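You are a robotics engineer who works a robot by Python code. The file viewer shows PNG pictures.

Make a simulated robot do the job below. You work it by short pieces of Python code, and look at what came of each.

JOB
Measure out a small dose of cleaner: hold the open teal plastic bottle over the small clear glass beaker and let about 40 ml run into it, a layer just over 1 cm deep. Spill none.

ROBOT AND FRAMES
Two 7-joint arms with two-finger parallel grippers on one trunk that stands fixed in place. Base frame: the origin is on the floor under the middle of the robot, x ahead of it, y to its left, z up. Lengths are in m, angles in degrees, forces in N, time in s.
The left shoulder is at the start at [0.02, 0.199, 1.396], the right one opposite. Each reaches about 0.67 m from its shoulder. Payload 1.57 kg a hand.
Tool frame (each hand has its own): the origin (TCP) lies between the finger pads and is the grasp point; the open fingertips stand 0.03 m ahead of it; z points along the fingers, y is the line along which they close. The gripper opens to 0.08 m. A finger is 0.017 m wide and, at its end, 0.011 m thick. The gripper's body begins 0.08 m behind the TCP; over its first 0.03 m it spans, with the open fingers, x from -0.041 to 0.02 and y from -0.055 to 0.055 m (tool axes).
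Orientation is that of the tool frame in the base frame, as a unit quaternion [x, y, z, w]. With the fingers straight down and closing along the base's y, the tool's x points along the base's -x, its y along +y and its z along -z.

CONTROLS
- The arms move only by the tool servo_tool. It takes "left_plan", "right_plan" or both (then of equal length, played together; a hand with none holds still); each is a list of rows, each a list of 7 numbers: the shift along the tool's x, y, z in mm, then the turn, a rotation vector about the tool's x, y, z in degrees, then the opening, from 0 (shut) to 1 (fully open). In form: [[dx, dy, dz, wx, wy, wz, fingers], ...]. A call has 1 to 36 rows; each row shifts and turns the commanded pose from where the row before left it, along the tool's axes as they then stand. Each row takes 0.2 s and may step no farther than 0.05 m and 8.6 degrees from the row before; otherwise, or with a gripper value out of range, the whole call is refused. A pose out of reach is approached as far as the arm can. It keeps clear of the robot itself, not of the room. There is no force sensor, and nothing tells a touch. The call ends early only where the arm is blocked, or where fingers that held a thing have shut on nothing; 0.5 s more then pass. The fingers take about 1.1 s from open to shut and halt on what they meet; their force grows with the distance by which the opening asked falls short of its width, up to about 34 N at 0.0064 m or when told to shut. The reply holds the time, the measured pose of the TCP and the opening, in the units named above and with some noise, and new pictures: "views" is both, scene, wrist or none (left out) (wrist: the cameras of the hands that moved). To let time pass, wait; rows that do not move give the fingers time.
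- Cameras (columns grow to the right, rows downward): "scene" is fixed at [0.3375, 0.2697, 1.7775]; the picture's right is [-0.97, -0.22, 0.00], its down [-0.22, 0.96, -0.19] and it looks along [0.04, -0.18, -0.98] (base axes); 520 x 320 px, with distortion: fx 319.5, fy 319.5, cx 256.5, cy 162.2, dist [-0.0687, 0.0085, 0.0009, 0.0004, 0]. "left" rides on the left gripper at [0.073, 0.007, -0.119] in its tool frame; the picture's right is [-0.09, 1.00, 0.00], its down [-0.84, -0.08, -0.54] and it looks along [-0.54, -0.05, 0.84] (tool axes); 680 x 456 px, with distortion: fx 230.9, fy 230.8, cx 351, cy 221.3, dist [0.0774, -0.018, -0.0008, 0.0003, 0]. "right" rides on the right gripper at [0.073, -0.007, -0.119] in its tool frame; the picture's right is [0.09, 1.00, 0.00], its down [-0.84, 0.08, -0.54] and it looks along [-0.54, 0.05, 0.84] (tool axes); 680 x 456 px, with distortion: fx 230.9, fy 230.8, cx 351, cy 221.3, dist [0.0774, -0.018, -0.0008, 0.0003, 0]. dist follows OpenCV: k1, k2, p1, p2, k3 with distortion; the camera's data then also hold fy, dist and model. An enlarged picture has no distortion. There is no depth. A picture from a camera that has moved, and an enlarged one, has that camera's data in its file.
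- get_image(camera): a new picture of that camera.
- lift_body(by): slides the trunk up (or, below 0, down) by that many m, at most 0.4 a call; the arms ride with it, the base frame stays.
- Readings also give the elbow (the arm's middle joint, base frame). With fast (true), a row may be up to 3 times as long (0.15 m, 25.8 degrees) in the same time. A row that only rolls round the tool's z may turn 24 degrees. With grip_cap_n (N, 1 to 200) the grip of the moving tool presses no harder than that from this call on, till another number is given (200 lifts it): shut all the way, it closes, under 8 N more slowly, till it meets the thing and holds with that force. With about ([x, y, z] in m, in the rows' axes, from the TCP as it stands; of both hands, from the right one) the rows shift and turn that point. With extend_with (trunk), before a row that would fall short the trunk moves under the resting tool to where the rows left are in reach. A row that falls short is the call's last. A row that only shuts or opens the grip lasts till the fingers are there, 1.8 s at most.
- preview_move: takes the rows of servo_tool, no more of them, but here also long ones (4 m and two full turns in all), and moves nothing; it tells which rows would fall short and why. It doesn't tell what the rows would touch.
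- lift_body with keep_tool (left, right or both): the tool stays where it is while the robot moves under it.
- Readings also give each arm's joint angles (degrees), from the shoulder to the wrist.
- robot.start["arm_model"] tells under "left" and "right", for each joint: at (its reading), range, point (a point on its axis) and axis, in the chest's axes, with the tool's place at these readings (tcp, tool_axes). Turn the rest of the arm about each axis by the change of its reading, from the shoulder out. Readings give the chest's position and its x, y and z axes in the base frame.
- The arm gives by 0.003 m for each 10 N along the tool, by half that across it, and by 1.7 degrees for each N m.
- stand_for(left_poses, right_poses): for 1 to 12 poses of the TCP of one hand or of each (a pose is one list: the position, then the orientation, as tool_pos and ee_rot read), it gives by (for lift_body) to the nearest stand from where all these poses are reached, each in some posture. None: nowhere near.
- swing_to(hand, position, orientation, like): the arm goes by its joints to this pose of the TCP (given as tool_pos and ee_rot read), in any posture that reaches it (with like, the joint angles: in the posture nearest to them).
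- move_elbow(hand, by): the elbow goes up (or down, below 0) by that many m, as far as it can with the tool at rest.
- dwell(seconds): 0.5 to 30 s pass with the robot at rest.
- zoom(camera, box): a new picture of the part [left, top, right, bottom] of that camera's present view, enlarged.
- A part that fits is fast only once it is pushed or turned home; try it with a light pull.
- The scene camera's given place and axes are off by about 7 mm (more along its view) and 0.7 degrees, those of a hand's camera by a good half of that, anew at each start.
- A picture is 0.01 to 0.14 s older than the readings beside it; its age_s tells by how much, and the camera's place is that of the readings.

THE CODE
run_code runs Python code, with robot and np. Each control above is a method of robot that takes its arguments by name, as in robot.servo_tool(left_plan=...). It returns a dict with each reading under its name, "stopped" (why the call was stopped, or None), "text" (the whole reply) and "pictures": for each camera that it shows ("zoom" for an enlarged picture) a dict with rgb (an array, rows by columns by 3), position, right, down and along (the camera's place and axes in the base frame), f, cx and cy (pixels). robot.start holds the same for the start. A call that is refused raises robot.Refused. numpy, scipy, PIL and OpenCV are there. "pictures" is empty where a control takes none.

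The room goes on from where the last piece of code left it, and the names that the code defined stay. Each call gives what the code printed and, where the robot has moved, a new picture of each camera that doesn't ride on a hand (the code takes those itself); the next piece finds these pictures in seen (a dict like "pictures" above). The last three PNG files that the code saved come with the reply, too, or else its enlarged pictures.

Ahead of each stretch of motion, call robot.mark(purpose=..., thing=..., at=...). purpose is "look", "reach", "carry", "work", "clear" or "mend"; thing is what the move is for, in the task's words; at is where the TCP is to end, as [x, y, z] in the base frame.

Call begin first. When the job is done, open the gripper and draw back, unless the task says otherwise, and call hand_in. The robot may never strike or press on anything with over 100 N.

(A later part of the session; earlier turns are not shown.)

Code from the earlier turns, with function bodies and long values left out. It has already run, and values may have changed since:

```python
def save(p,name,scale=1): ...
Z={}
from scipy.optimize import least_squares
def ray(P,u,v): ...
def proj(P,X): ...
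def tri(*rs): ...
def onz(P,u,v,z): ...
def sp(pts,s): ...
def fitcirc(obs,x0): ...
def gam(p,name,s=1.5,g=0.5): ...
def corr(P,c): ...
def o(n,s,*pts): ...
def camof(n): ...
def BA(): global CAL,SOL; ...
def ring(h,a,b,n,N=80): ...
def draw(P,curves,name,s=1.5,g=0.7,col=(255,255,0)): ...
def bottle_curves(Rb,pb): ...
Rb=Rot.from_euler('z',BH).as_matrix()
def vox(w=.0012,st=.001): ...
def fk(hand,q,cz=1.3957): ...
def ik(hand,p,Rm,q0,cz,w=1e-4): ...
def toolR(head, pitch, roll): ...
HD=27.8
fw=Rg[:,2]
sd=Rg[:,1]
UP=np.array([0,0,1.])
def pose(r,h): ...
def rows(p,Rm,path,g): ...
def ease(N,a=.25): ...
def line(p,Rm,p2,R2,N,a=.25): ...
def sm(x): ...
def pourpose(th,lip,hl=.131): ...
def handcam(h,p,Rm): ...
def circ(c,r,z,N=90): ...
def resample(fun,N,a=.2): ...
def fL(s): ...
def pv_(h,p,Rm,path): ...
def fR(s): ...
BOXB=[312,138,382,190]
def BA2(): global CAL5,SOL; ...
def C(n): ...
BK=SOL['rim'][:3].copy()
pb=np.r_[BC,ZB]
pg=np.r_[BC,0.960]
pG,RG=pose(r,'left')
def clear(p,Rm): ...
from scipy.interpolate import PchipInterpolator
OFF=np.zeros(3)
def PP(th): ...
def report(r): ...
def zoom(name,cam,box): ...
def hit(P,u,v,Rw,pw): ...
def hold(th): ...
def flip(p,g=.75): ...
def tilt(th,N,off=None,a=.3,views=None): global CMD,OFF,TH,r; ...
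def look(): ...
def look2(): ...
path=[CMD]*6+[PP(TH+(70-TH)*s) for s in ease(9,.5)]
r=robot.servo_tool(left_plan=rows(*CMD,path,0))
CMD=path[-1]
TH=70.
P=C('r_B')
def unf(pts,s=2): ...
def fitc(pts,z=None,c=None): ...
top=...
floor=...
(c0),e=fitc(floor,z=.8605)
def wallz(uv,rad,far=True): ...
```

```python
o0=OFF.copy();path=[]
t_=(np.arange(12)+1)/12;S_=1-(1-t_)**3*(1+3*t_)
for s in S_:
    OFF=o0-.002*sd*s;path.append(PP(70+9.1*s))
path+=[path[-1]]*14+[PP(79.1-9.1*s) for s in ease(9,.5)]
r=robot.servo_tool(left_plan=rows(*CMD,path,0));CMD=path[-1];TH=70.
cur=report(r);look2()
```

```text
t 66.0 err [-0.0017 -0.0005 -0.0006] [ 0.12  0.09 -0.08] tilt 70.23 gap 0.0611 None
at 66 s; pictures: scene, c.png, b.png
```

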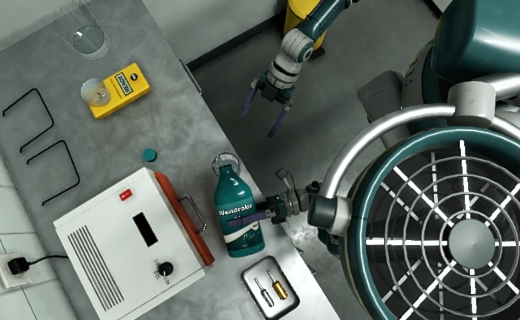

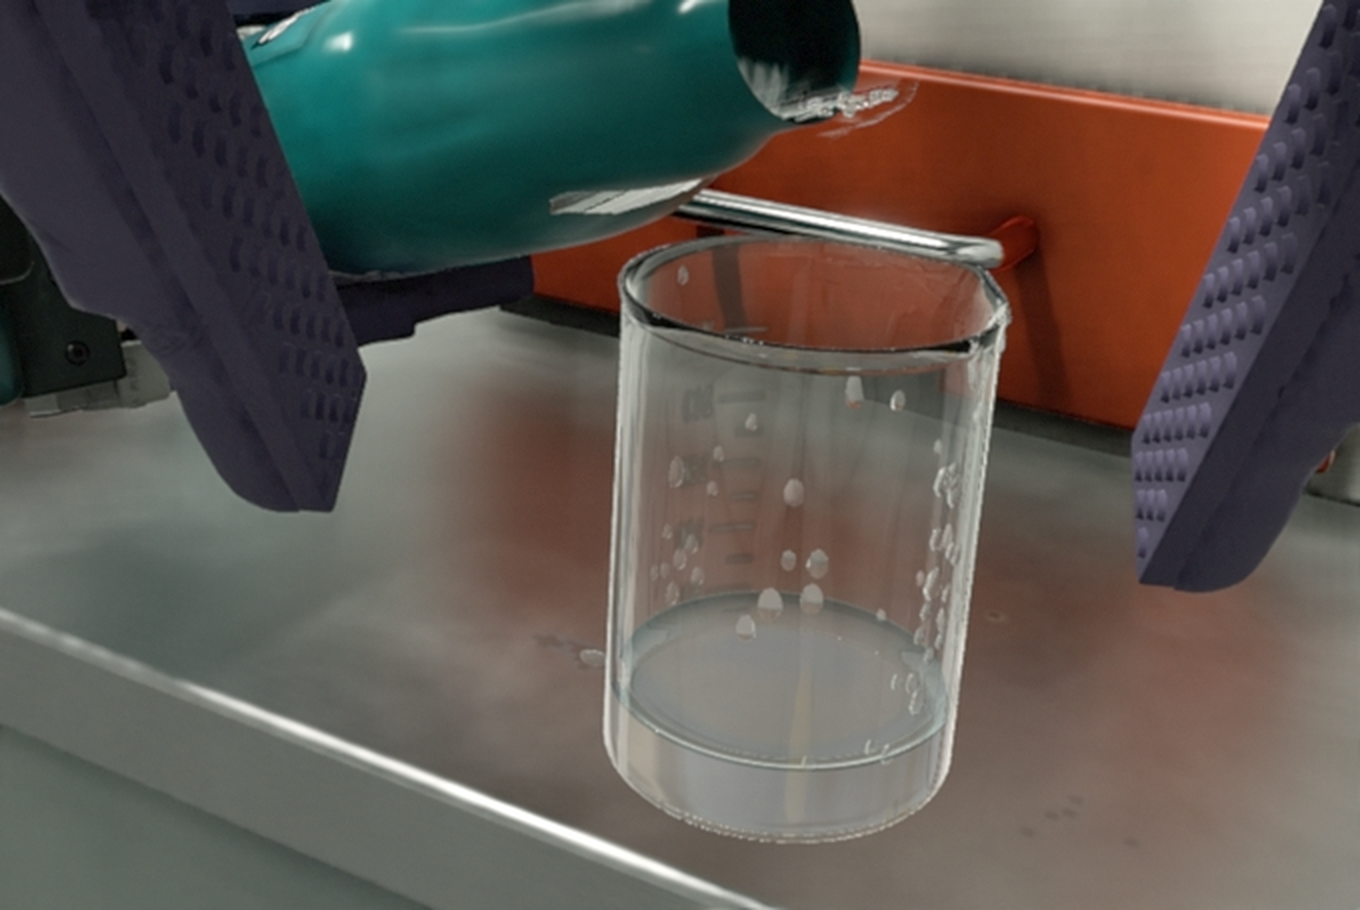

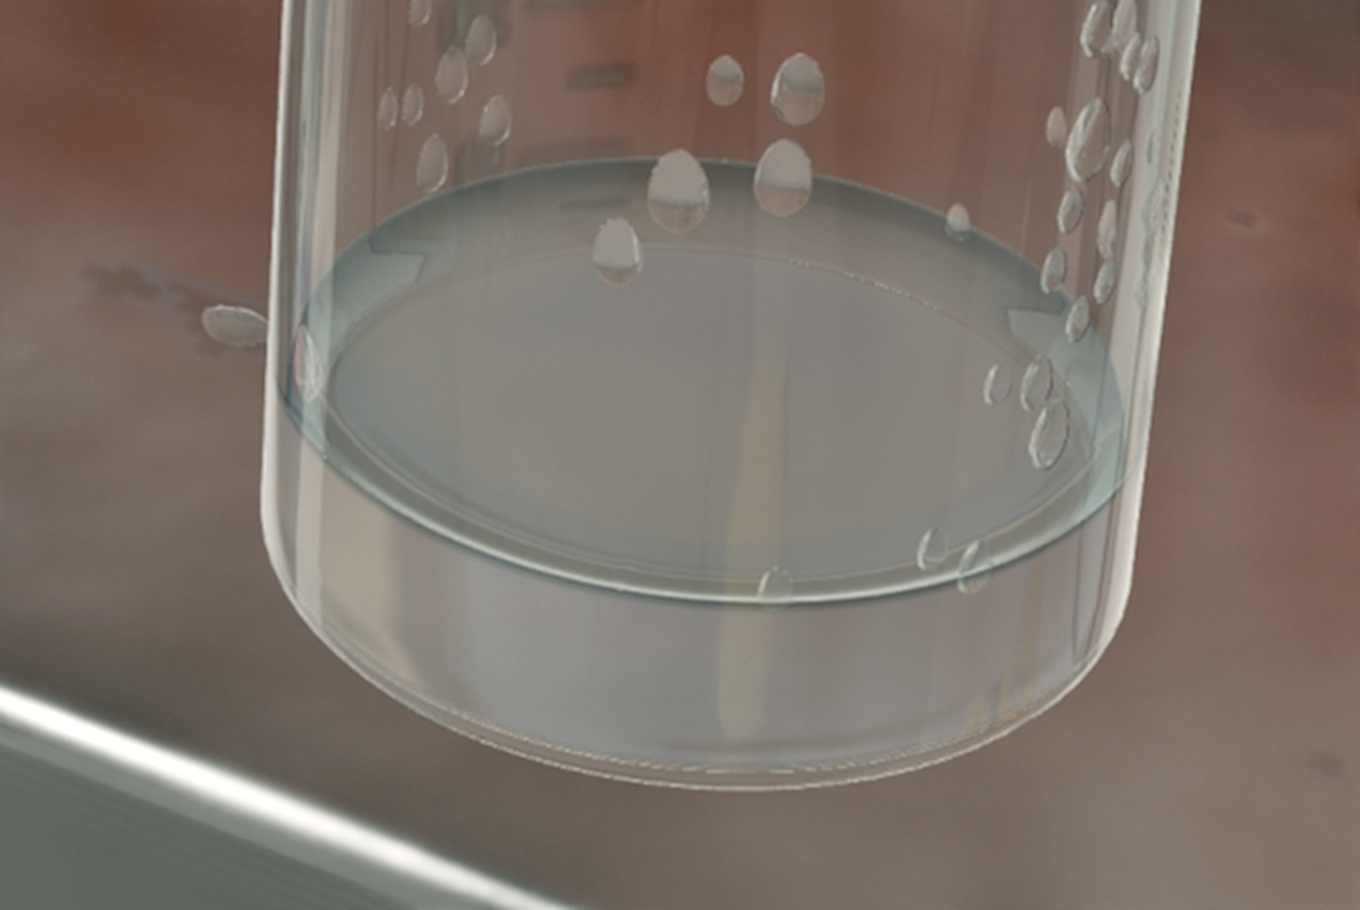

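```python
o0=OFF.copy();kp=[];kt=[70,62,54,45,36,9,0,0];ku=[0,.1,.2,.31,.42,.73,.88,1]
for th,k in zip(kt[:5],[1,.85,.6,.3,0]):
    OFF=o0*k+.003*UP*(1-k);kp.append(PP(th)[0])
OFF=o0
kp+=[pg+.032*UP+.03*sd+.006*fw,pg+.018*UP,pg]
fp=PchipInterpolator(ku,np.array(kp));ft=PchipInterpolator(ku,kt)
path=[(fp(s),toolR(HD,0,float(ft(s)))) for s in ease(26,.22)]
print(np.array([clear(*a) for a in path]).round(3).T)
robot.mark(purpose='carry',thing='open teal plastic bottle',at=pg.tolist())
r=robot.servo_tool(left_plan=rows(*CMD,path,0),views='wrist');CMD=path[-1];cur=report(r);print(r['left_tool_pos'],pG)
save(r['pictures']['left'],'a.png',1.5)
zoom('r_E','right',[385,170,485,240]);save({'rgb':flip(Z['r_E'])},'b.png',1.5)
zoom('r_B','right',BOXB);save({'rgb':flip(Z['r_B'])},'c.png',2)
```

```text
[[0.013 0.015 0.016 0.019 0.021 0.026 0.032 0.037 0.037 0.027 0.02  0.023 0.03  0.042 0.056 0.07  0.084 0.095 0.106 0.116 0.117 0.117 0.117 0.116 0.116 0.116]
 [0.027 0.027 0.026 0.025 0.025 0.025 0.026 0.027 0.028 0.03  0.031 0.031 0.03  0.029 0.029 0.029 0.03  0.03  0.028 0.023 0.018 0.013 0.008 0.004 0.002 0.001]
 [0.039 0.039 0.04  0.042 0.044 0.049 0.055 0.061 0.068 0.077 0.086 0.089 0.085 0.078 0.069 0.059 0.05  0.043 0.035 0.028 0.025 0.025 0.025 0.025 0.025 0.025]
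 [0.041 0.041 0.04  0.04  0.04  0.04  0.041 0.04  0.04  0.039 0.039 0.039 0.04  0.042 0.046 0.051 0.057 0.062 0.069 0.075 0.077 0.077 0.077 0.077 0.077 0.077]]
t 72.0 err [-0.0013 -0.0023 -0.0016] [-0.14 -0.12 -0.14] tilt 0.18 gap 0.0611 None
[0.3384, 0.323, 0.9584] [0.3392 0.3243 0.9585]
at 72 s; pictures: scene, a.png, b.png, c.png
```

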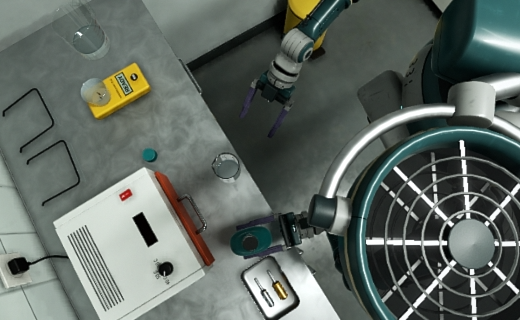

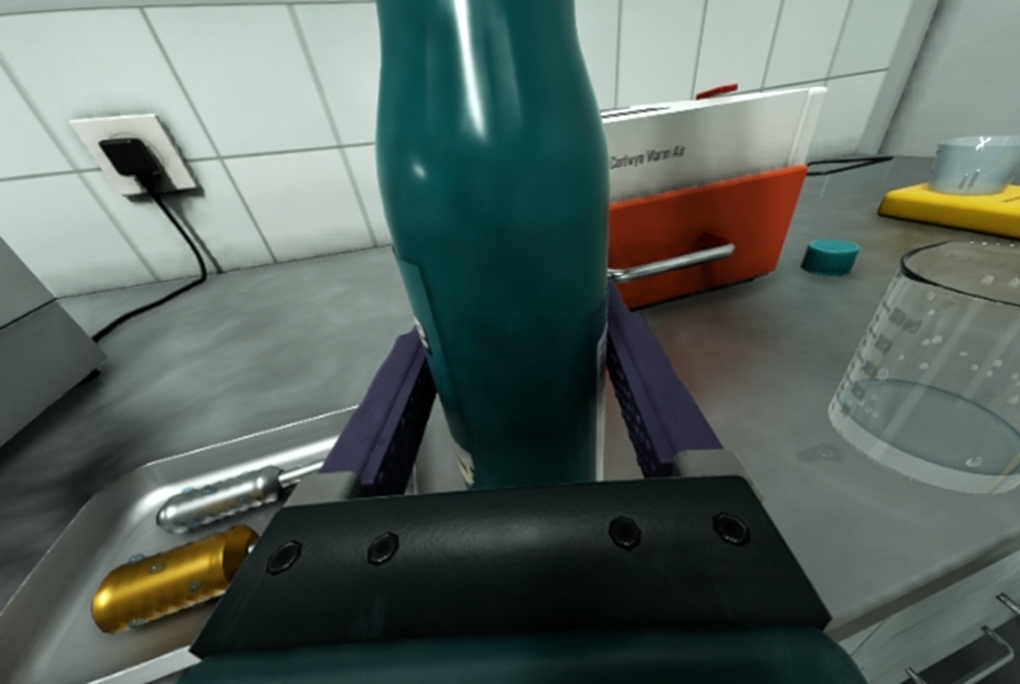

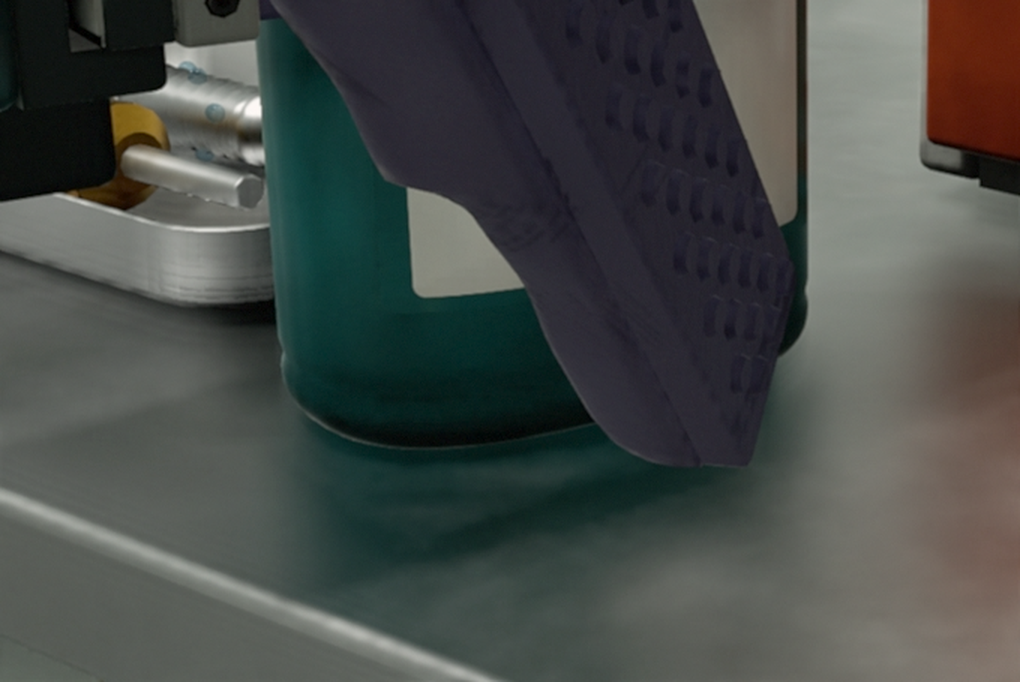

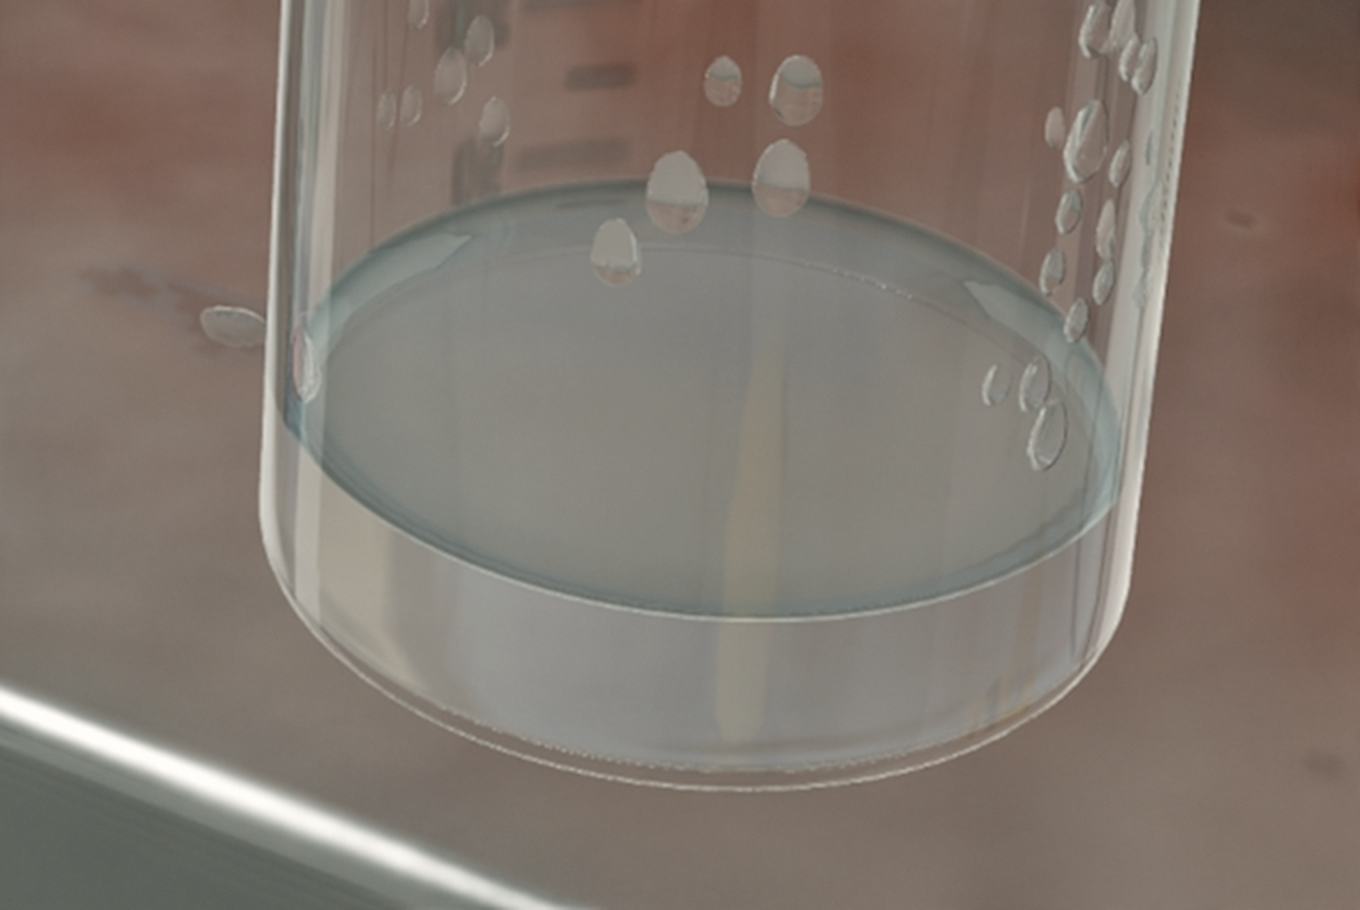

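```python
path=[(pg-.125*fw*s+.035*UP*s*s,toolR(HD,32*s*s,0)) for s in ease(11,.3)]
rl=[[0,0,0,0,0,0,1]]+rows(*CMD,path,1);print(max(np.linalg.norm(x[3:6]) for x in rl))
t=robot.preview_move(left_plan=rl)['text'];print(t)
assert t.startswith('every')
robot.mark(purpose='clear',thing='open teal plastic bottle',at=path[-1][0].tolist())
r=robot.servo_tool(left_plan=rl,views='wrist');print(r['stopped'],r['left_tool_pos'],r['left_finger_gap'])
save(r['pictures']['left'],'a.png',1.5)
zoom('s_f','scene',[180,140,300,270]);draw(C('s_f'),[circ(BK,.0345,BK[2]),bottle_curves(Rb,pb)[-1]],'b.png',2.5)
zoom('r_A','right',[300,135,420,265]);save({'rgb':flip(Z['r_A'])},'c.png',2)
P=C('r_B');x,e=fitc(unf([(745,620),(600,604),(450,558),(900,608),(1030,567),(590,180),(740,181),(880,210),(450,205)]),c=c0[:2]);print('depth',x[0]-.8605,'ml',(x[0]-.8605)*np.pi*x[1]**2*1e6)
```

```text
6.284844290657444
every row is in reach
None [0.2266, 0.2671, 0.9944] 0.0797
depth 0.012542141088004444 ml 41.89462435573724
at 76 s; pictures: scene, a.png, b.png, c.png
```

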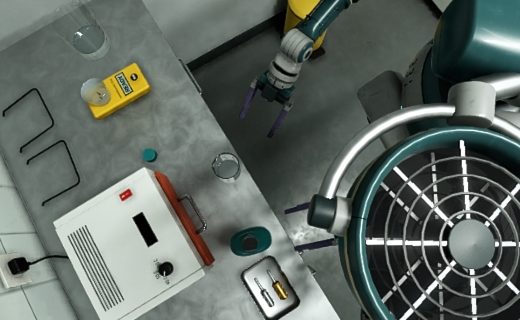

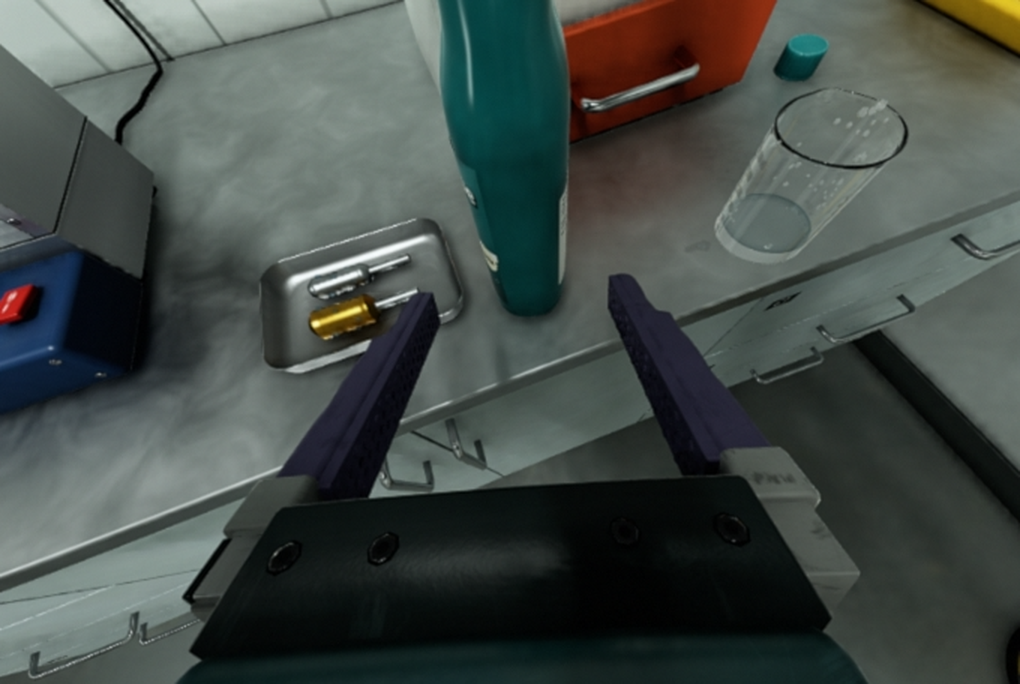

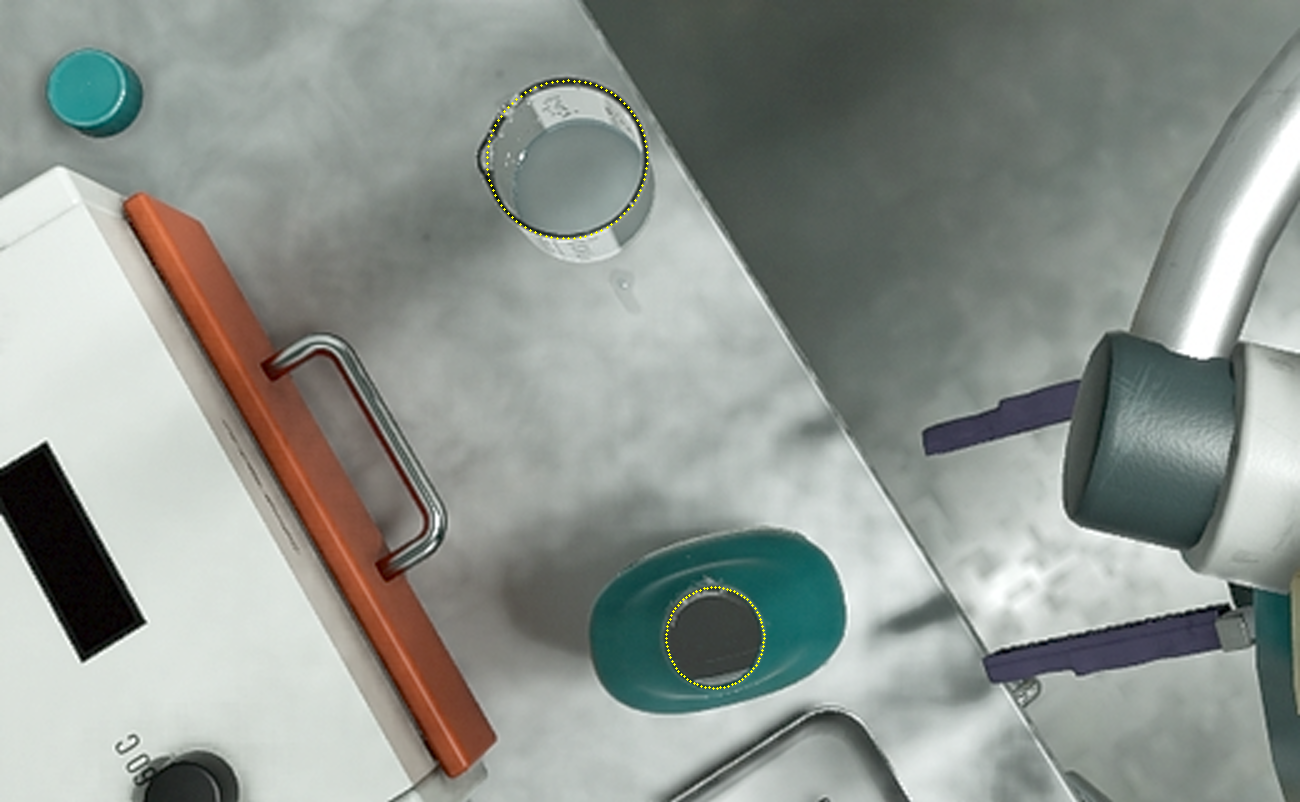

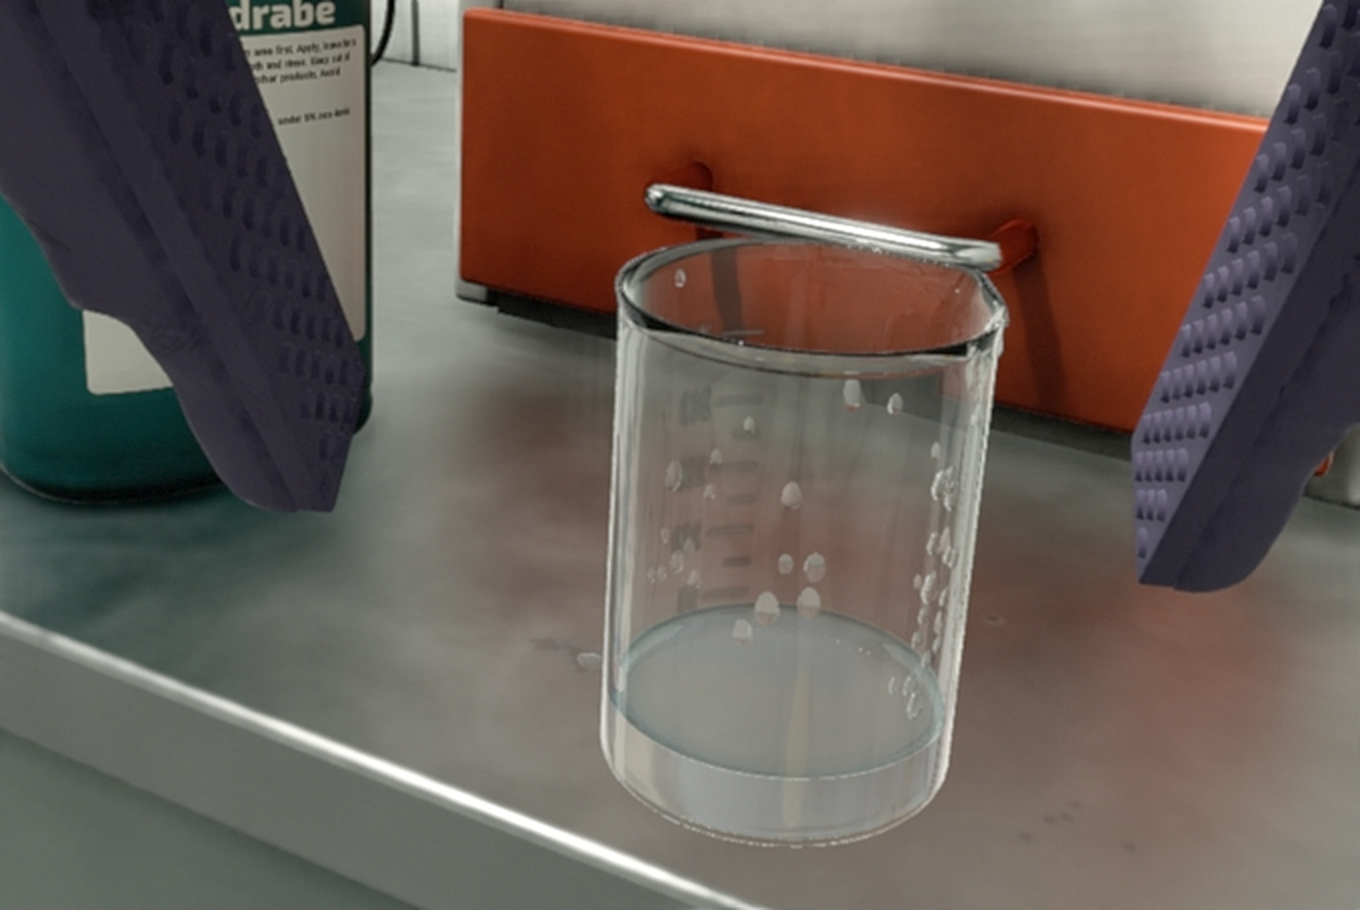

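Request:
hand_in()

```text
Handed in.
```

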